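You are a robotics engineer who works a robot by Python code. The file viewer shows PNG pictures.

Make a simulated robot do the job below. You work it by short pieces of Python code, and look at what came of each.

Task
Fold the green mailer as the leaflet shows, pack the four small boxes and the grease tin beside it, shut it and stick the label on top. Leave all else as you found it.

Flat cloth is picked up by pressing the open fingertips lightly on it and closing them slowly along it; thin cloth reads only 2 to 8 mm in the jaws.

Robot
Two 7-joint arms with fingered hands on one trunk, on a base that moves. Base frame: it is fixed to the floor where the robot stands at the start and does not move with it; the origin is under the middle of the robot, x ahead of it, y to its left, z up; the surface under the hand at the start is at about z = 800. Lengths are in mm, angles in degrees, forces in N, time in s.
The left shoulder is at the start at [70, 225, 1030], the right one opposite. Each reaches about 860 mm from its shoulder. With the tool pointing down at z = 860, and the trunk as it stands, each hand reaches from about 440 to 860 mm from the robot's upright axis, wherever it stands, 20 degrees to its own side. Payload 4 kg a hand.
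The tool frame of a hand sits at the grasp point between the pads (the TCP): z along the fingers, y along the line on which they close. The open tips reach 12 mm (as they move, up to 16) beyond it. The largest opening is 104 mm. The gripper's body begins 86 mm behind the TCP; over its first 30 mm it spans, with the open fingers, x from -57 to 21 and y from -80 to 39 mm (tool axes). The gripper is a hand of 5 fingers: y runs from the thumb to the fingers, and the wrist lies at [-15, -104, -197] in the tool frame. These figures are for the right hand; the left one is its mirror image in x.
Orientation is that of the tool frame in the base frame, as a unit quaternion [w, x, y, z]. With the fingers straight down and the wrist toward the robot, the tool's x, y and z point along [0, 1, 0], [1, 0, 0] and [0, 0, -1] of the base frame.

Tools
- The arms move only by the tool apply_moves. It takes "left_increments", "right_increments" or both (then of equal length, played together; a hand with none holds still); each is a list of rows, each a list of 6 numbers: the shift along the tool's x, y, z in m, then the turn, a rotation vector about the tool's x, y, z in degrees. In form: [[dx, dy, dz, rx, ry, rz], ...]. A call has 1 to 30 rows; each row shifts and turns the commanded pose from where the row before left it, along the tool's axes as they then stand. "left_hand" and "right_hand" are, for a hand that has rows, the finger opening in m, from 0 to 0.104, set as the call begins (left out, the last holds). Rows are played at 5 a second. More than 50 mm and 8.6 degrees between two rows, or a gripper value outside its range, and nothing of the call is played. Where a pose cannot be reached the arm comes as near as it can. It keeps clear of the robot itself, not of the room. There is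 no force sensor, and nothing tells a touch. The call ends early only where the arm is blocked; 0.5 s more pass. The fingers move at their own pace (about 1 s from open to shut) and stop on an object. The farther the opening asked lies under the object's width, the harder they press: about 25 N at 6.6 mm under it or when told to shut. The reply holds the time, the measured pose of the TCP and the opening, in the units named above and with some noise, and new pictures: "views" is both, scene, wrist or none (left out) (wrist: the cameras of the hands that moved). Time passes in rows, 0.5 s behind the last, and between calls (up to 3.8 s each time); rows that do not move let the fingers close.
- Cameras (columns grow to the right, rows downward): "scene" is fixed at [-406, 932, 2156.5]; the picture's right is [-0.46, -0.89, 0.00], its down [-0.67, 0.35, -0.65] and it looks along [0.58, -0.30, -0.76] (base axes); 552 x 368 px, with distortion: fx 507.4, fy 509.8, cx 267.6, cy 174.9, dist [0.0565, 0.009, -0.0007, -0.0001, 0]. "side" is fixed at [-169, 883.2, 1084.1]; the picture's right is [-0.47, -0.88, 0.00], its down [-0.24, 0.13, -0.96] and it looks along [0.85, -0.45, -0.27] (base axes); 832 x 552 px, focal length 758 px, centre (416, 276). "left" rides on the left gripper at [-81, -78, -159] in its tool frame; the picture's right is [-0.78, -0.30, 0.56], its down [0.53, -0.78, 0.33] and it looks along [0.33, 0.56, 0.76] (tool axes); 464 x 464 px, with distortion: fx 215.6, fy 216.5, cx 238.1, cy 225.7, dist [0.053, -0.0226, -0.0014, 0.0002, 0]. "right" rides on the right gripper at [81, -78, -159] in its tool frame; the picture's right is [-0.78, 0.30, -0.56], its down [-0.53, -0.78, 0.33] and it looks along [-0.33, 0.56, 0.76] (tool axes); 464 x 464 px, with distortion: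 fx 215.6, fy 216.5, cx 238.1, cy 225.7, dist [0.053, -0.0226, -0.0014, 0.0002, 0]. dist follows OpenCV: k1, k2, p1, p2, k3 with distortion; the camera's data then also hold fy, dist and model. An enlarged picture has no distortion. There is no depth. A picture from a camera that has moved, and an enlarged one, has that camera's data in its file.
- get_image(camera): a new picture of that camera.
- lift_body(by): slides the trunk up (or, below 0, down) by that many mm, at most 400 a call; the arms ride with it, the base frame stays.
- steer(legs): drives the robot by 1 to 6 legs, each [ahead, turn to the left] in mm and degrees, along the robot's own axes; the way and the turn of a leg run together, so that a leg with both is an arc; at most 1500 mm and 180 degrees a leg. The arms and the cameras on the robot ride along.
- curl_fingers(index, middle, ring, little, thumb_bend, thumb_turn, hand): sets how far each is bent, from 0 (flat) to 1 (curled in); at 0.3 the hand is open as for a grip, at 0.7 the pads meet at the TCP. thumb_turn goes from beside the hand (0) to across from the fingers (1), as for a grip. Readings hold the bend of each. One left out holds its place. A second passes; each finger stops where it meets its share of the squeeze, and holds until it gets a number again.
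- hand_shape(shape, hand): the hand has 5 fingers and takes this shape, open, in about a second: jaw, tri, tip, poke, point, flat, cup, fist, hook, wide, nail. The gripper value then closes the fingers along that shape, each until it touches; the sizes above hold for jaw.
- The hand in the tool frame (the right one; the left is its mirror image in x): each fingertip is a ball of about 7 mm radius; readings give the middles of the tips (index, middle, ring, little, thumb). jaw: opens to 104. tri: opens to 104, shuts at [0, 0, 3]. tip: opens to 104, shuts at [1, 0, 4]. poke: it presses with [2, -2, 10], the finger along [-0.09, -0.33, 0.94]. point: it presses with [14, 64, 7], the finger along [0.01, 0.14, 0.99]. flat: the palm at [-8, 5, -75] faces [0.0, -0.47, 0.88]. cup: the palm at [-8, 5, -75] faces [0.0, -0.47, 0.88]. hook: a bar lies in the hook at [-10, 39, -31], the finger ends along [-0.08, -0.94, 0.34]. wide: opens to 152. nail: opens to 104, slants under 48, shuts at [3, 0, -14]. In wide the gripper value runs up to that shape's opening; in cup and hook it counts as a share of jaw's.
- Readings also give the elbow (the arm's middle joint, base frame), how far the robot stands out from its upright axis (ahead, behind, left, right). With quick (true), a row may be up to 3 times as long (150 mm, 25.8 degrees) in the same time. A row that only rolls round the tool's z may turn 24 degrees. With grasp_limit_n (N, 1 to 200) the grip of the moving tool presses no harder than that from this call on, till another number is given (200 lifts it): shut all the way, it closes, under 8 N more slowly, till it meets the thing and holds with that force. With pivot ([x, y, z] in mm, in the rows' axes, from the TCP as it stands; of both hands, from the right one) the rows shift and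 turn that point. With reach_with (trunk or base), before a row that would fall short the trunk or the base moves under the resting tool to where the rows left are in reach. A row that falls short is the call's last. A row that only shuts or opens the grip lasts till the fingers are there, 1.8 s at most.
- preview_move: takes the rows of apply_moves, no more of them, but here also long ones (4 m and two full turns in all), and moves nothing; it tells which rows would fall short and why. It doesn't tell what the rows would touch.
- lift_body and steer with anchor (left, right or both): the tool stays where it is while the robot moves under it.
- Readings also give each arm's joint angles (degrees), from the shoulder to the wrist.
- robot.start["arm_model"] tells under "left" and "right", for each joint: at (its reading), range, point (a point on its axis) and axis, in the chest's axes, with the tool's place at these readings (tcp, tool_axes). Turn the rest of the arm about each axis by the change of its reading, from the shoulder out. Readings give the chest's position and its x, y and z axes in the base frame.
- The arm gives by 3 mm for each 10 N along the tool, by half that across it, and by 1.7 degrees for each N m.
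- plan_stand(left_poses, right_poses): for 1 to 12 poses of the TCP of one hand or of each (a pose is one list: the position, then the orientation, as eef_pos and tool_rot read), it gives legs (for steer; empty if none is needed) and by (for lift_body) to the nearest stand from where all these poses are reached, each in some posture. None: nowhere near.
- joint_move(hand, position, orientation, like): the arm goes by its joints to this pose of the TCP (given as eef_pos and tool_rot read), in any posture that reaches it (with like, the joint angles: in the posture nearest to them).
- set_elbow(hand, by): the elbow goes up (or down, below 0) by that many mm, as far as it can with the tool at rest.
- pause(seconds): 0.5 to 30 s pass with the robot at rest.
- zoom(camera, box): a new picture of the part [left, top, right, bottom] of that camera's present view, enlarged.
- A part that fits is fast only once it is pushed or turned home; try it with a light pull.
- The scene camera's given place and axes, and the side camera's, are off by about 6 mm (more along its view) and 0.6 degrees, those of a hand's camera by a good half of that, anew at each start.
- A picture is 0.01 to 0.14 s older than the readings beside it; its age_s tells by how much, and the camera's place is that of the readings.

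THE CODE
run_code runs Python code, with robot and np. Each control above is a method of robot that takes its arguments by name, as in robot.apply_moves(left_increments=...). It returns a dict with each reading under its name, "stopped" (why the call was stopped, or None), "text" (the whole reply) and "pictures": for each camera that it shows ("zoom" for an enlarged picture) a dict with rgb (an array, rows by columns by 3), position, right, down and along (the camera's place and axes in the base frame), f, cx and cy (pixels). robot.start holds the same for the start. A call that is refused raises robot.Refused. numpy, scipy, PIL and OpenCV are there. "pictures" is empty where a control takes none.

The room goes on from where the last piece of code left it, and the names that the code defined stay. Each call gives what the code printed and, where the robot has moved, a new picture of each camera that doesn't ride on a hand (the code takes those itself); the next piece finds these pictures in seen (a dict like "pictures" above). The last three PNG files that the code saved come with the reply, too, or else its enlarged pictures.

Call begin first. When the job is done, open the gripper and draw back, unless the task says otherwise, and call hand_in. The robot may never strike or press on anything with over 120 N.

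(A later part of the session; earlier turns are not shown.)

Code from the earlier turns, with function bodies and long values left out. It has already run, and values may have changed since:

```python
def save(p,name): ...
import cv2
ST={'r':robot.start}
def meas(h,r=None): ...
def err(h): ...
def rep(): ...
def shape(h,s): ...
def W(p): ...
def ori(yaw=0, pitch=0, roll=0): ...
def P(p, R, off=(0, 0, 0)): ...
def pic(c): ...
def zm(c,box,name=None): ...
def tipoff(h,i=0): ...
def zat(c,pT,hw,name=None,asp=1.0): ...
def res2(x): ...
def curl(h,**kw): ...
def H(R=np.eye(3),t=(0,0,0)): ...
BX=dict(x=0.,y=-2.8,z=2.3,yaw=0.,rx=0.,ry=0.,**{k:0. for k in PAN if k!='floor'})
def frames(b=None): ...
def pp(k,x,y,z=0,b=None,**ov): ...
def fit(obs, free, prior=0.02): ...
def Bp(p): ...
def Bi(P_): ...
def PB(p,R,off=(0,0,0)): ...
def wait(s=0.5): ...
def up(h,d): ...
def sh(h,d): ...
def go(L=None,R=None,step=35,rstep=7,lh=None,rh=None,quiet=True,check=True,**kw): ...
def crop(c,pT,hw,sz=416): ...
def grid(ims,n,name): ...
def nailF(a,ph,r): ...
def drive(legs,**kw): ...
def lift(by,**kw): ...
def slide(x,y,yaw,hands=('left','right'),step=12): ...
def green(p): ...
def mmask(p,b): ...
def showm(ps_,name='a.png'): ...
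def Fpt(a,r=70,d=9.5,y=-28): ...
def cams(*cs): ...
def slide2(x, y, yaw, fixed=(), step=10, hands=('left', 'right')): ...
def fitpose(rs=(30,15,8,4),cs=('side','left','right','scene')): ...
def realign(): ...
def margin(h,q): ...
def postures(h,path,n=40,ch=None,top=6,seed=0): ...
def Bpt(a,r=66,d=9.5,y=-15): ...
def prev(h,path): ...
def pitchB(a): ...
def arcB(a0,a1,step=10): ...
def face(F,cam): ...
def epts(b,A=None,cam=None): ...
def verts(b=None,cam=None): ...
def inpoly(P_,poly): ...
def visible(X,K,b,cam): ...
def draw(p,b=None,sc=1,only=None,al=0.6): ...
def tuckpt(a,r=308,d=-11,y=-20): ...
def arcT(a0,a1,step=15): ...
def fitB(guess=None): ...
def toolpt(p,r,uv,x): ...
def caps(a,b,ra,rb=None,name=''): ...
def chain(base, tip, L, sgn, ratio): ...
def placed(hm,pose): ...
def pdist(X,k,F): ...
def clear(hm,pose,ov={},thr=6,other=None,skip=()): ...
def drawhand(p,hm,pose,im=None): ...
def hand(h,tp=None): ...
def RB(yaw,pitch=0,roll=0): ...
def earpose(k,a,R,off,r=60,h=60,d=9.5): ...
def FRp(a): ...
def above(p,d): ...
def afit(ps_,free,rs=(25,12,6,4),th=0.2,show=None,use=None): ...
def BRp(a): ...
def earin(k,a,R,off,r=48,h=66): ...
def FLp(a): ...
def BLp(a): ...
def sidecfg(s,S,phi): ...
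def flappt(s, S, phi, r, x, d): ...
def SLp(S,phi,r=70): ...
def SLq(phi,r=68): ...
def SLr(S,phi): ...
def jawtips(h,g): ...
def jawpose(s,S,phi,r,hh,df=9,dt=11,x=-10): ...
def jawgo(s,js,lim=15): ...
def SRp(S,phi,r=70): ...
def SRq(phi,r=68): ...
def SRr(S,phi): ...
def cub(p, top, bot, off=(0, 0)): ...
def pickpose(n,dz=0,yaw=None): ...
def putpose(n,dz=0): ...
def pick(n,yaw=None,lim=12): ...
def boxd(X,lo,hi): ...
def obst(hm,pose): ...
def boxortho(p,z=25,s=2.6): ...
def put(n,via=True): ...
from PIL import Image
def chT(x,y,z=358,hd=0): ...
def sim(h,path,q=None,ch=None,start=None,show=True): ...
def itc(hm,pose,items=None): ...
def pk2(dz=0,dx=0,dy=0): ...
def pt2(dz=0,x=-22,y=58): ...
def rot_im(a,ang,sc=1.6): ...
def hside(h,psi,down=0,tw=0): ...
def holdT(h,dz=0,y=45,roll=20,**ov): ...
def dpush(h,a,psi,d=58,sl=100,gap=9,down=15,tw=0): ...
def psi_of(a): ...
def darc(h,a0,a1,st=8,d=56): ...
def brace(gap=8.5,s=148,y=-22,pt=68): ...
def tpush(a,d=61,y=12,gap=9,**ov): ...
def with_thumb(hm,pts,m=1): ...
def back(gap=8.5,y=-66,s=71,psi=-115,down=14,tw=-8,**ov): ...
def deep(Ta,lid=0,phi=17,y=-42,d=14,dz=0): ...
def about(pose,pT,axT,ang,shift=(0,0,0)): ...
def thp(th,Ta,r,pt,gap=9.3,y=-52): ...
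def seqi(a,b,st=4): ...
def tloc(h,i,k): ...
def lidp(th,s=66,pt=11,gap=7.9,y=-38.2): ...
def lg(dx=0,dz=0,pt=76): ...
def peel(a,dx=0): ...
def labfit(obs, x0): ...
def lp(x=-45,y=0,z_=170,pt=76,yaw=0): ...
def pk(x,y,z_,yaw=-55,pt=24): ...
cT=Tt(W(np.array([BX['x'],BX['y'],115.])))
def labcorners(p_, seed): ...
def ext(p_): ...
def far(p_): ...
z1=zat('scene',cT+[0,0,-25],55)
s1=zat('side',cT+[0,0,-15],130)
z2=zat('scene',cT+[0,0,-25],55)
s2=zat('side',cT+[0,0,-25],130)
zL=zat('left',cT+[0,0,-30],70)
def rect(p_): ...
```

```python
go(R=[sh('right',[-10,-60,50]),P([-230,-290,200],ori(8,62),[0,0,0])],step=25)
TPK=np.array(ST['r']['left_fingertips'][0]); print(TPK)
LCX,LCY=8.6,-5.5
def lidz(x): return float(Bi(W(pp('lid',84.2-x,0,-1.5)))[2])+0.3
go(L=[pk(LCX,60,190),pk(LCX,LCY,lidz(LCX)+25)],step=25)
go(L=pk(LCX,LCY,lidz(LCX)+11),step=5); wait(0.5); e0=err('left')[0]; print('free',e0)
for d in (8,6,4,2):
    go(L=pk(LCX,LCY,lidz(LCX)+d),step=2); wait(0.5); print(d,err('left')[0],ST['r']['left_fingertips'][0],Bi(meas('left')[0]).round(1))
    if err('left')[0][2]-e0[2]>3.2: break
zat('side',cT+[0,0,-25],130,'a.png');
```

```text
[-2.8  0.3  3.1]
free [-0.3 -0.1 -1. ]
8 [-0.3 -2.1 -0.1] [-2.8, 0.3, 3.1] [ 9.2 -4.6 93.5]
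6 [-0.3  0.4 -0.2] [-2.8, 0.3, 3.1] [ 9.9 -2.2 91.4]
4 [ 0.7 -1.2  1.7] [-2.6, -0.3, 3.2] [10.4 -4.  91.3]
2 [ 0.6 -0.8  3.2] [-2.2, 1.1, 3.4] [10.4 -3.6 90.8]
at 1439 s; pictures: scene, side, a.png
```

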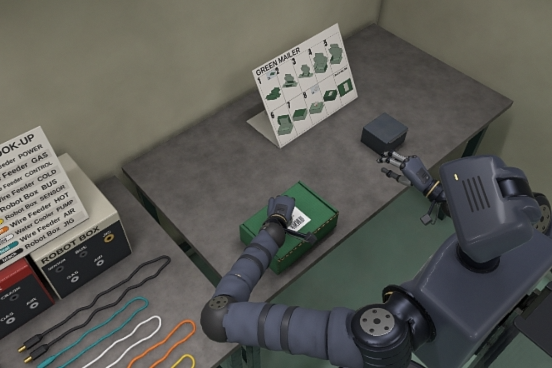

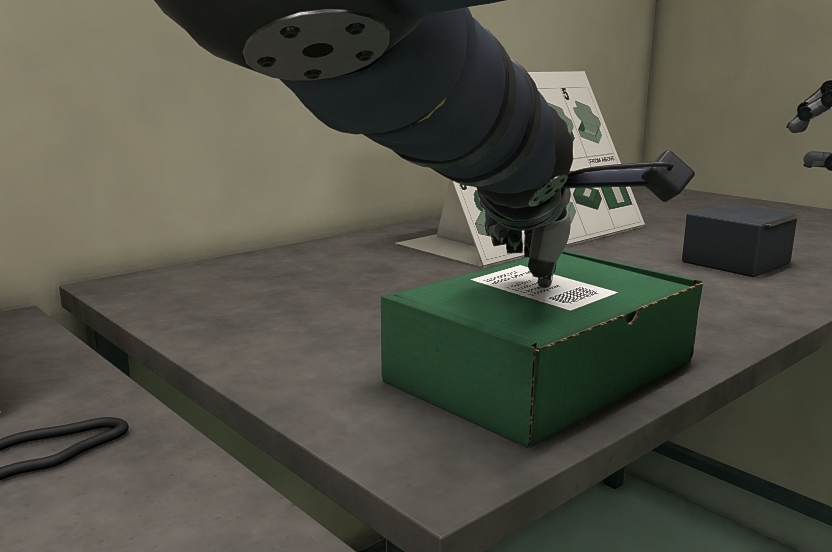

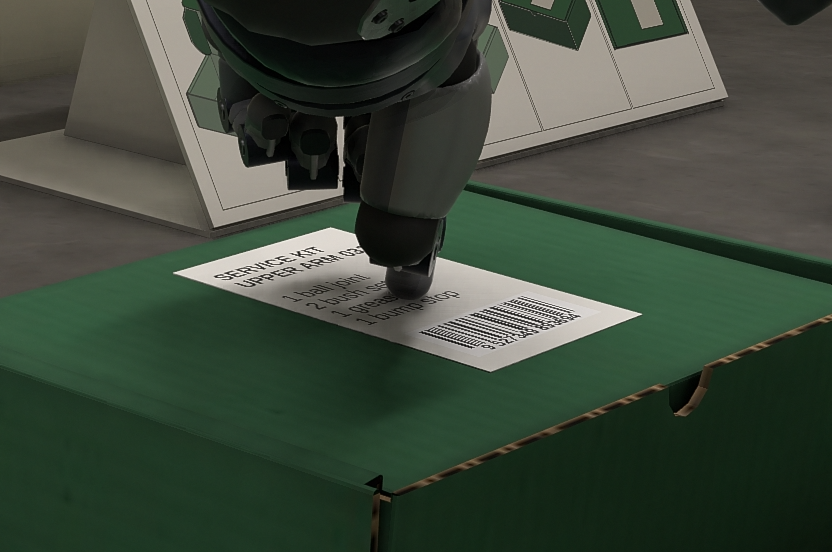

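```python
wait(1.5); go(L=pk(LCX,LCY,lidz(LCX)+16),step=8)
out=[]
for i,dx in enumerate((44,22,0,-22,-44)):
    for dy in ((25,0,-25) if i%2==0 else (-25,0,25)):
        x_,y_=LCX+dx,LCY+dy
        go(L=pk(x_,y_,lidz(x_)+16),step=25,check=False)
        go(L=[pk(x_,y_,lidz(x_)+8),pk(x_,y_,lidz(x_)+5),pk(x_,y_,lidz(x_)+2.3)],step=10,check=False); wait(0.5); out.append(round(float(err('left')[0][2]),1))
        go(L=pk(x_,y_,lidz(x_)+16),step=14,check=False)
print(out)
go(L=pk(0,60,190),step=25)
afit(cams('side','scene','left'),['x','y','yaw'],rs=(6,4))
z2=zat('scene',cT+[0,0,-25],55,'a.png'); print(rect(z2))
```

```text
[3.7, 2.7, 2.1, 3.0, 4.2, 4.0, 2.7, 2.8, 1.9, 1.9, 2.7, 1.6, 1.4, 3.4, 1.5]
{'x': -125.2, 'y': -9.4, 'yaw': 2.0} n [320, 228, 261] med 0.78
[  6.8  -4.7 115.9  76.   -0.2]
at 1491 s; pictures: scene, side, a.png
```

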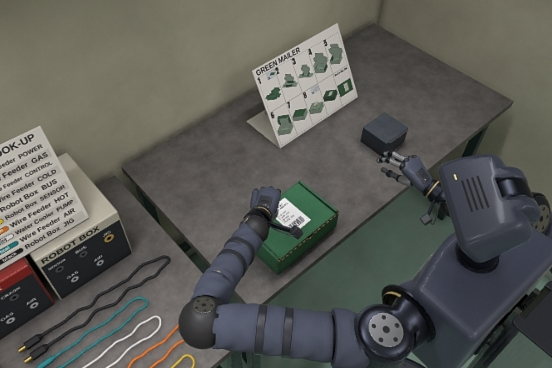

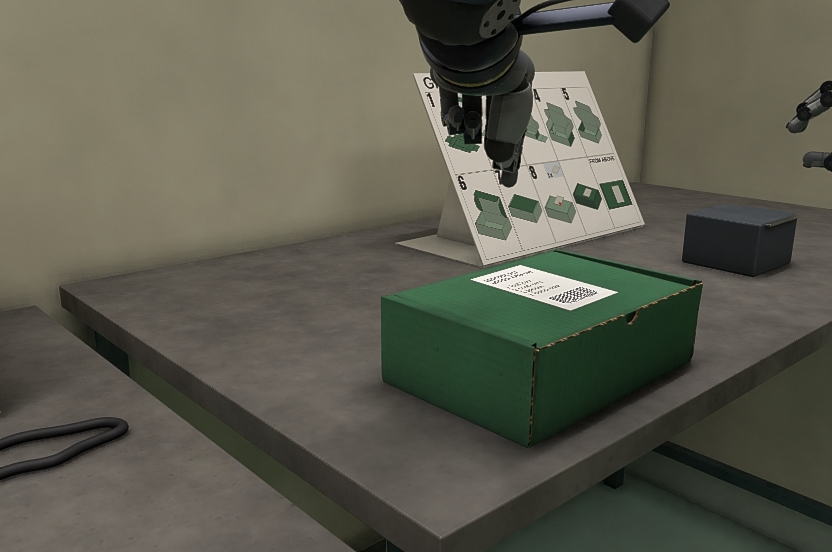

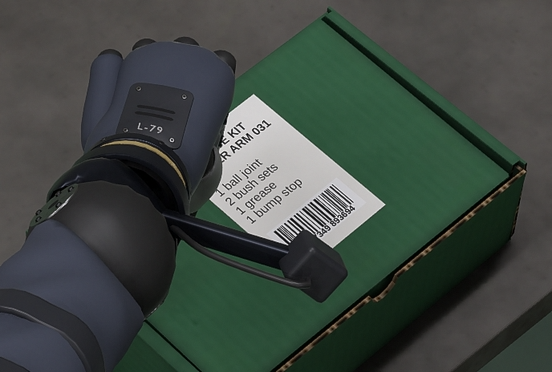

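```python
go(L=pk(-20,170,200),step=30); zA=zat('scene',cT+[0,0,-25],55); afit([pic('scene'),pic('side')],['x','y','yaw'],rs=(6,4)); r0=rect(zA); print(r0)
B0=dict(BX); x_,y_=LCX-30,LCY
go(L=[pk(x_,y_,150,pt=32),pk(x_,y_,lidz(x_)+12,pt=32)],step=25); go(L=pk(x_,y_,lidz(x_)+4.5,pt=32),step=3); wait(0.5); print(err('left')[0])
go(L=pk(x_,y_+9,lidz(x_)+4.5,pt=32),step=1.5); print(err('left')[0])
go(L=[pk(x_,y_+9,lidz(x_)+20,pt=32),pk(-20,60,170),pk(-20,170,200)],step=20)
zB=zat('scene',cT+[0,0,-25],55); afit([pic('scene'),pic('side')],['x','y','yaw'],rs=(8,4)); print(rect(zB))
grid([zA['rgb'],zB['rgb']],2,'a.png')
```

```text
{'x': -126.2, 'y': -8.4, 'yaw': 2.1} n [250, 321] med 0.68
[  7.5  -5.8 116.3  76.1  -0.3]
[ 0.2 -1.  -0.4]
[ 1.4 -2.1  0.1]
{'x': -126.2, 'y': -8.4, 'yaw': 2.1} n [246, 320] med 0.7
[  7.5  -5.8 116.3  76.   -0.3]
at 1501 s; pictures: scene, side, a.png
```

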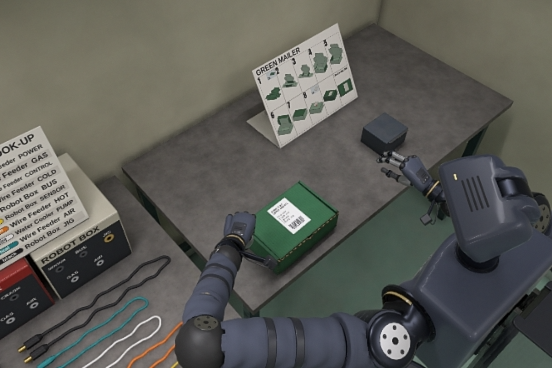

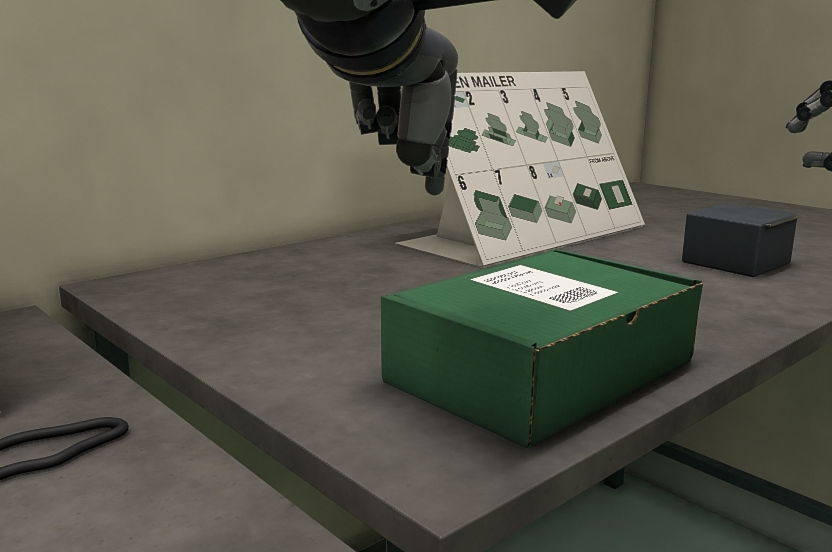

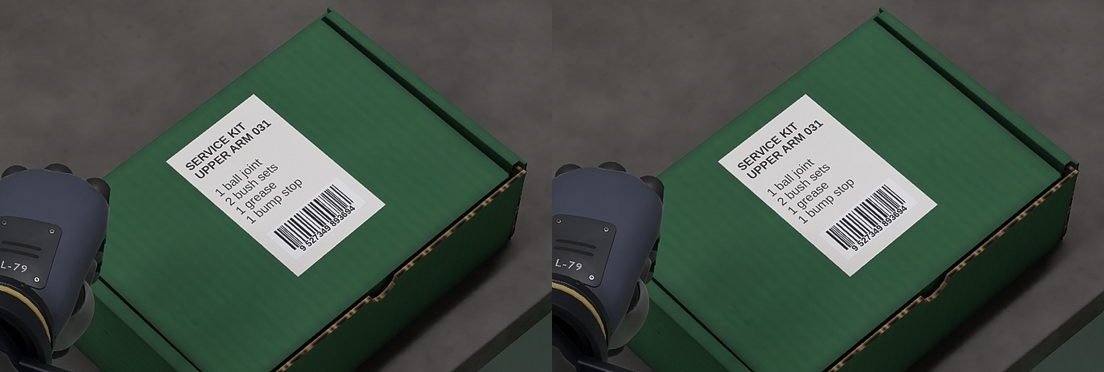

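```python
BX.update(x=-125.3,y=-9.2,yaw=2.0)
go(L=[pk(x_,y_,150,pt=32),pk(x_,y_,lidz(x_)+12,pt=32)],step=25); go(L=pk(x_,y_,lidz(x_)+1.5,pt=32),step=3); wait(1.5); print(err('left')[0])
go(L=pk(x_+4,y_+9,lidz(x_)+1.5,pt=32),step=1.5); print(err('left')[0],ST['r']['left_fingertips'][0])
go(L=[pk(x_+4,y_+9,lidz(x_)+20,pt=32),pk(-20,60,170),pk(-20,170,200)],step=20)
zB=zat('scene',cT+[0,0,-25],55); afit([pic('scene'),pic('side')],['x','y','yaw'],rs=(10,6,4)); print(rect(zB))
grid([zA['rgb'],zB['rgb']],2,'a.png')
```

```text
[-1.1 -0.8  1.5]
[ 1.  -1.8  2.7] [-1.6, 0.6, 2.7]
{'x': -126.2, 'y': -8.3, 'yaw': 2.1} n [244, 320] med 0.71
[  7.5  -5.8 116.3  76.   -0.3]
at 1511 s; pictures: scene, side, a.png
```

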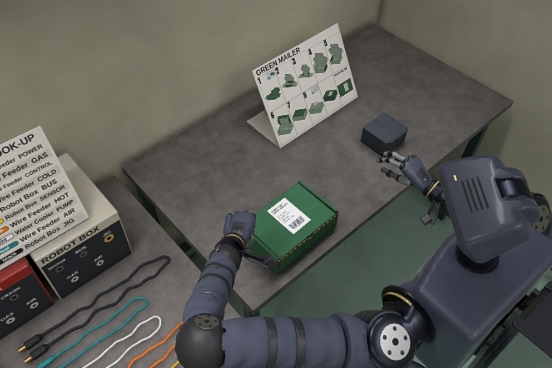

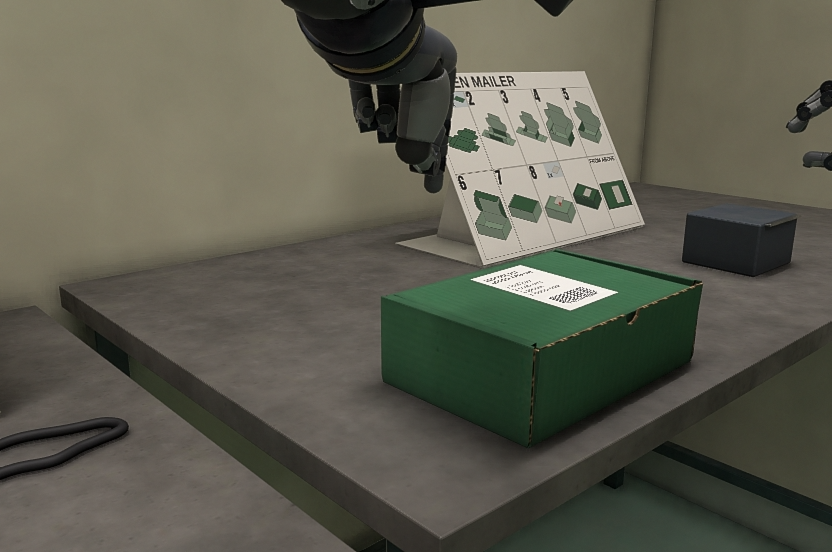

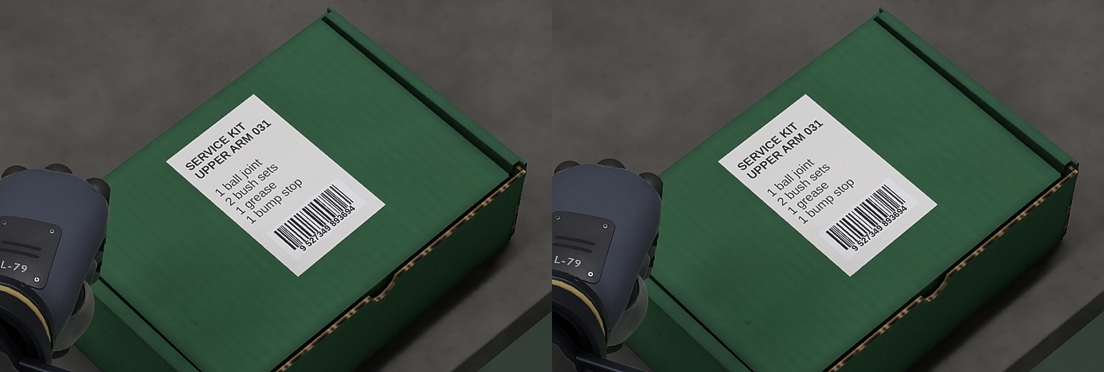

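```python
go(L=P([-200,260,260],ori(-35,20),TPK),step=30)
shape('left','jaw'); shape('right','jaw')
go(R=P([-240,-300,250],ori(10,45),[0,0,0]),step=25)
zr=zat('right',[-126,-9,50],120); zl=zat('left',[-126,-9,50],100)
drive([[-170,0]]); wait(15); rep()
pn=pic('scene'); s0=robot.start['pictures']; print(list(s0))
up2=lambda a:np.array(Image.fromarray(np.asarray(a).astype(np.uint8)).resize((int(a.shape[1]*1.7),int(a.shape[0]*1.7)),Image.LANCZOS))
grid([up2(s0['scene']['rgb']),up2(pn['rgb'])],2,'a.png')
grid([zm('side',[360,220,730,465])['rgb'],zat('scene',[-126,-9,50],65)['rgb']],2,'b.png'); grid([zl['rgb'],zr['rgb']],2,'c.png')
```

```text
Traceback (most recent call last):
  File "code182", line 1, in <module>
    go(L=P([-200,260,260],ori(-35,20),TPK),step=30)
    ~~^^^^^^^^^^^^^^^^^^^^^^^^^^^^^^^^^^^^^^^^^^^^^
  File "code20", line 26, in go
    if 'every row is in reach' not in t: raise RuntimeError('PREVIEW: '+t[:900])
                                         ^^^^^^^^^^^^^^^^^^^^^^^^^^^^^^^^^^^^^^^
RuntimeError: PREVIEW: left hand would fall short: row 3, 4, 5 (row 3: joint 3, 7 at its end (1 is at the shoulder); short by 16.0 mm and 3.0 degrees; another posture of the arm reaches the last pose; with reach_with the robot looks for a place from which the rows are in reach)
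left fingertips at the last pose, as now bent (base frame): [[228.0, 705.0, 1061.0], [213.0, 723.0, 1106.0], [213.0, 740.0, 1113.0], [214.0, 752.0, 1118.0], [210.0, 708.0, 1101.0]]
at 1511 s; pictures: scene, side
```

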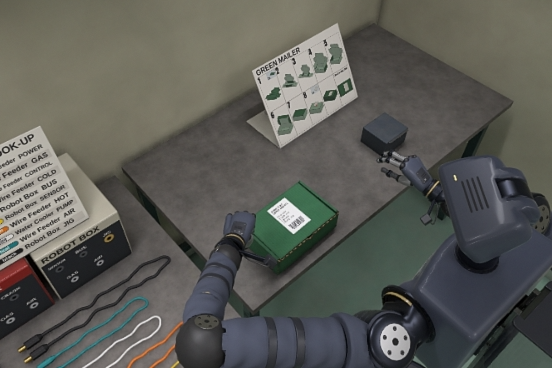

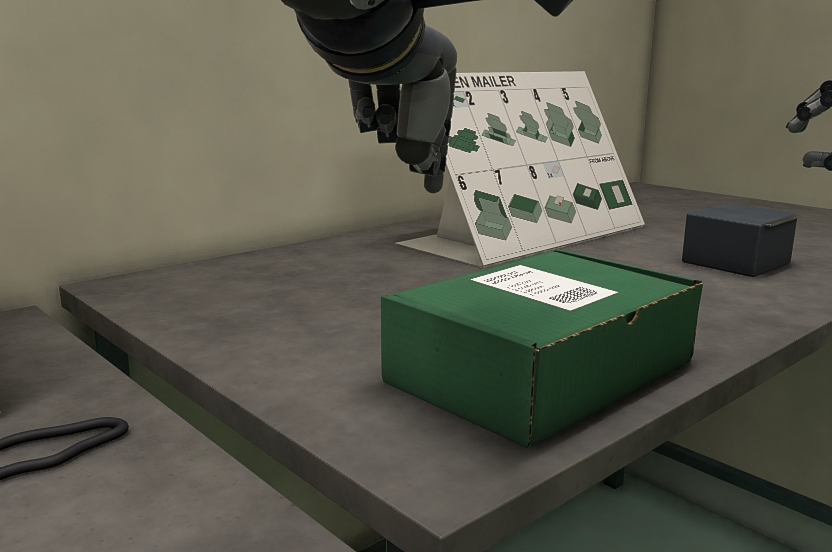

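```python
go(L=up('left',30),step=15)
shape('left','jaw'); shape('right','jaw'); wait(1)
zl=zat('left',[-126,-9,50],110)
drive([[-260,0]]); wait(15); rep()
zr=zat('right',[-126,-9,50],70)
pn=pic('scene'); s0=robot.start['pictures']; print(list(s0))
up2=lambda a:np.array(Image.fromarray(np.asarray(a).astype(np.uint8)).resize((int(a.shape[1]*1.7),int(a.shape[0]*1.7)),Image.LANCZOS))
if 'scene' in s0: grid([up2(s0['scene']['rgb']),up2(pn['rgb'])],2,'a.png')
grid([zm('side',[360,220,730,465])['rgb'],zat('scene',[-126,-9,50],65)['rgb']],2,'b.png'); grid([zl['rgb'],zr['rgb']],2,'c.png')
```

```text
robot [-425.7, 280.0, 12.9] [-937.3    1.7  425.7]
left pos [  56.1  567.5 1032.9] err [ 2.2  1.1 -1.3] rot [-0.   0.   0.1] gap 97.8 elb [-310.6, 818.8, 1325.0] q [127.0, 56.8, -147.8, 114.4, 22.3, 6.0, 73.2]
right pos [ 83.  110.5 997.4] err [ 1.1  0.3 -0.4] rot [0. 0. 0.] gap 101.3 elb [-392.5, -134.7, 984.6] q [-33.0, 34.1, 6.7, 131.0, 96.0, 9.3, -64.8]
['scene', 'right', 'left', 'side']
at 1536 s; pictures: scene, side, a.png, b.png, c.png
```

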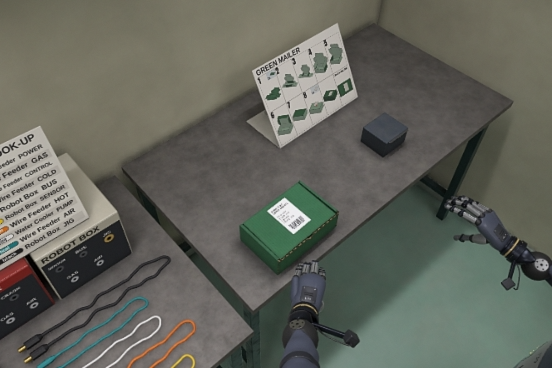

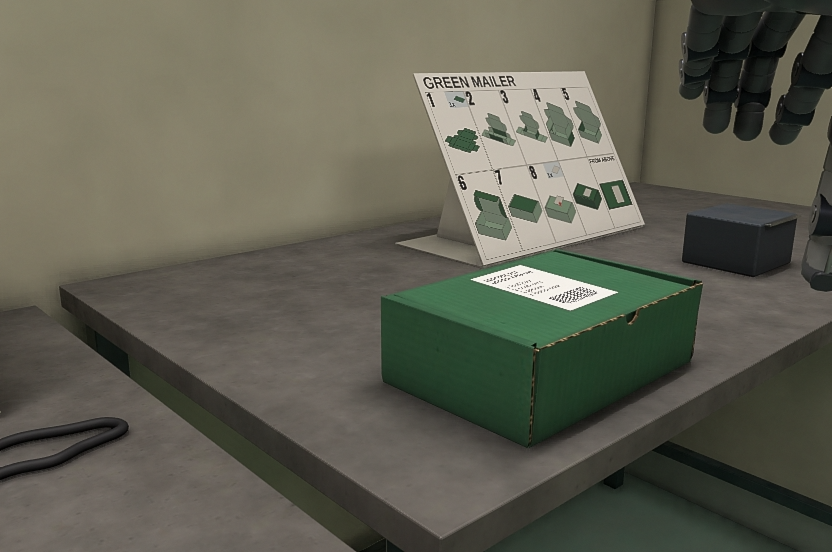

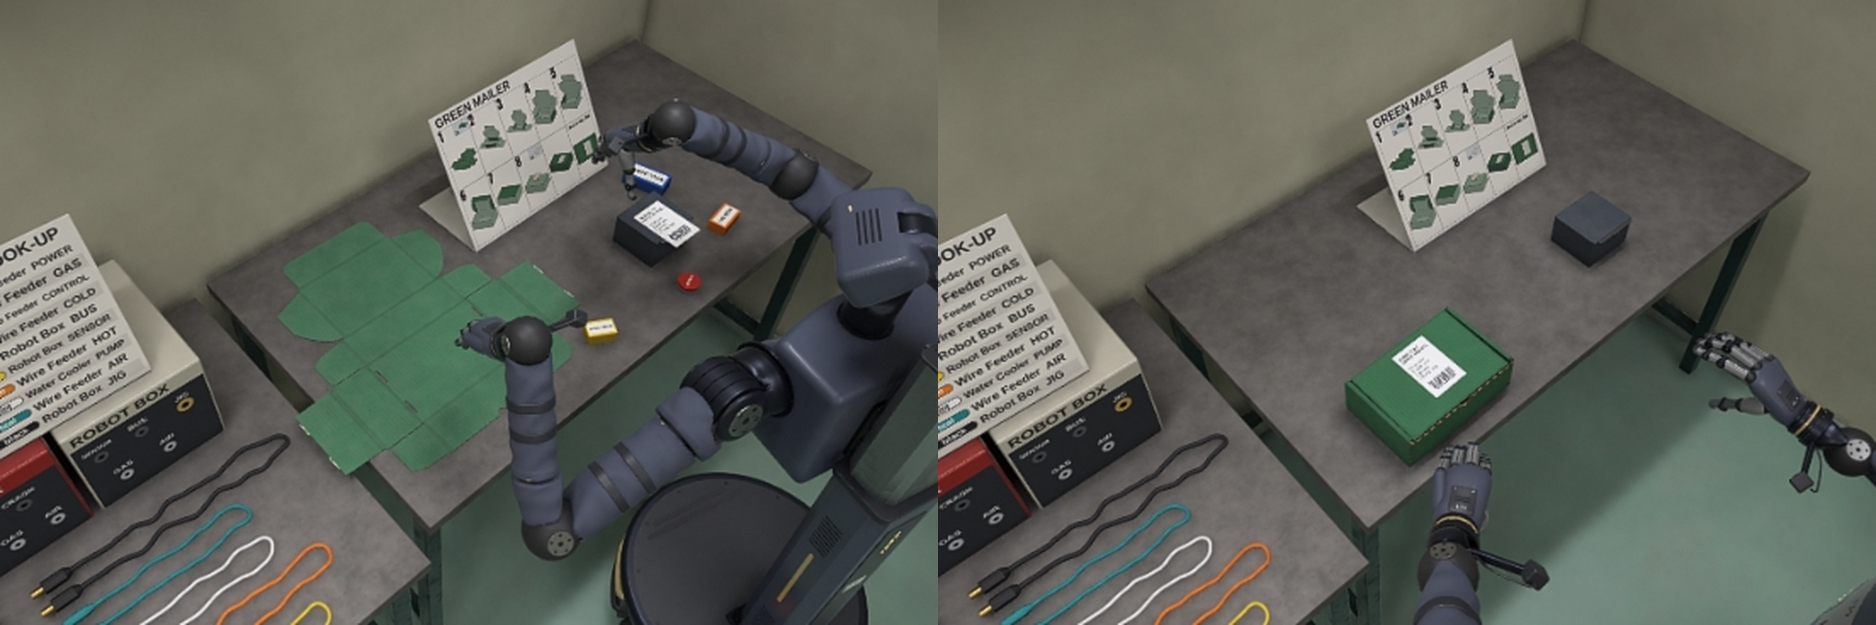

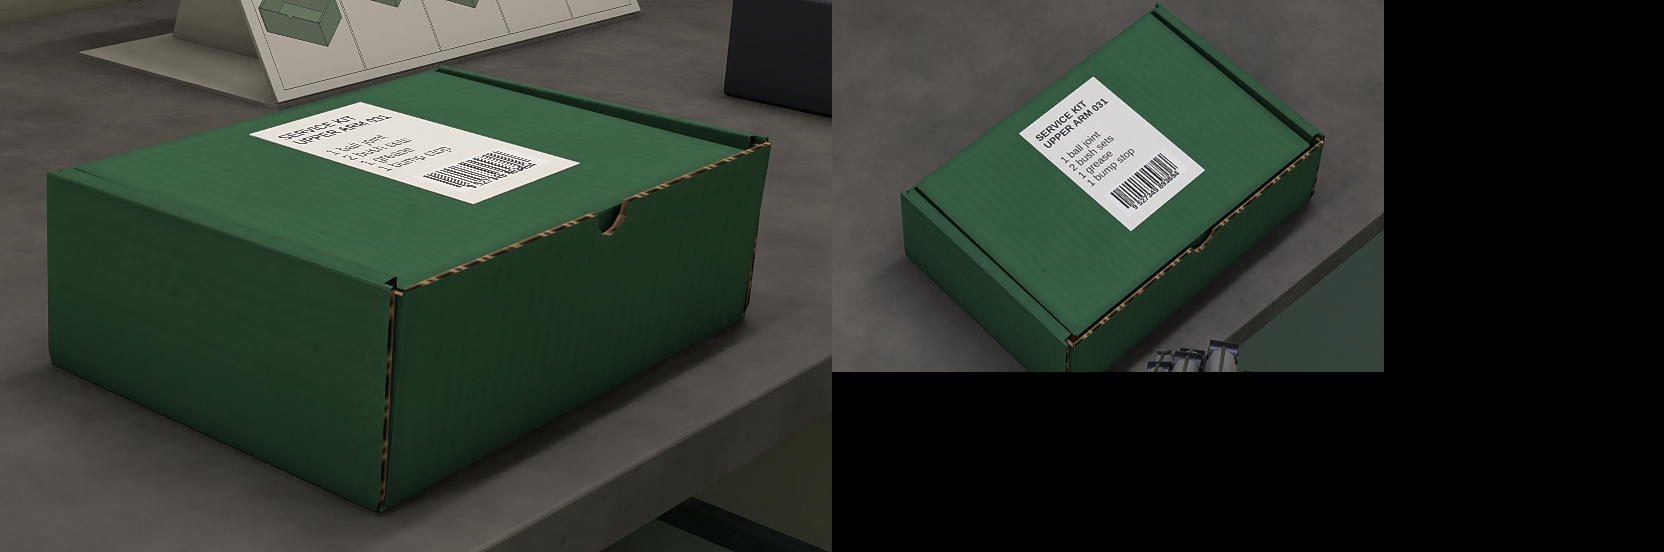

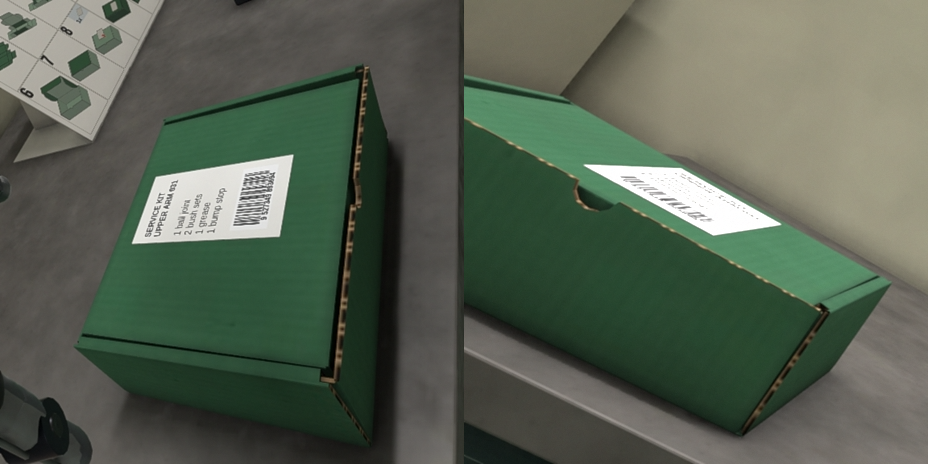

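Request:
hand_in()

```text
Handed in.
```

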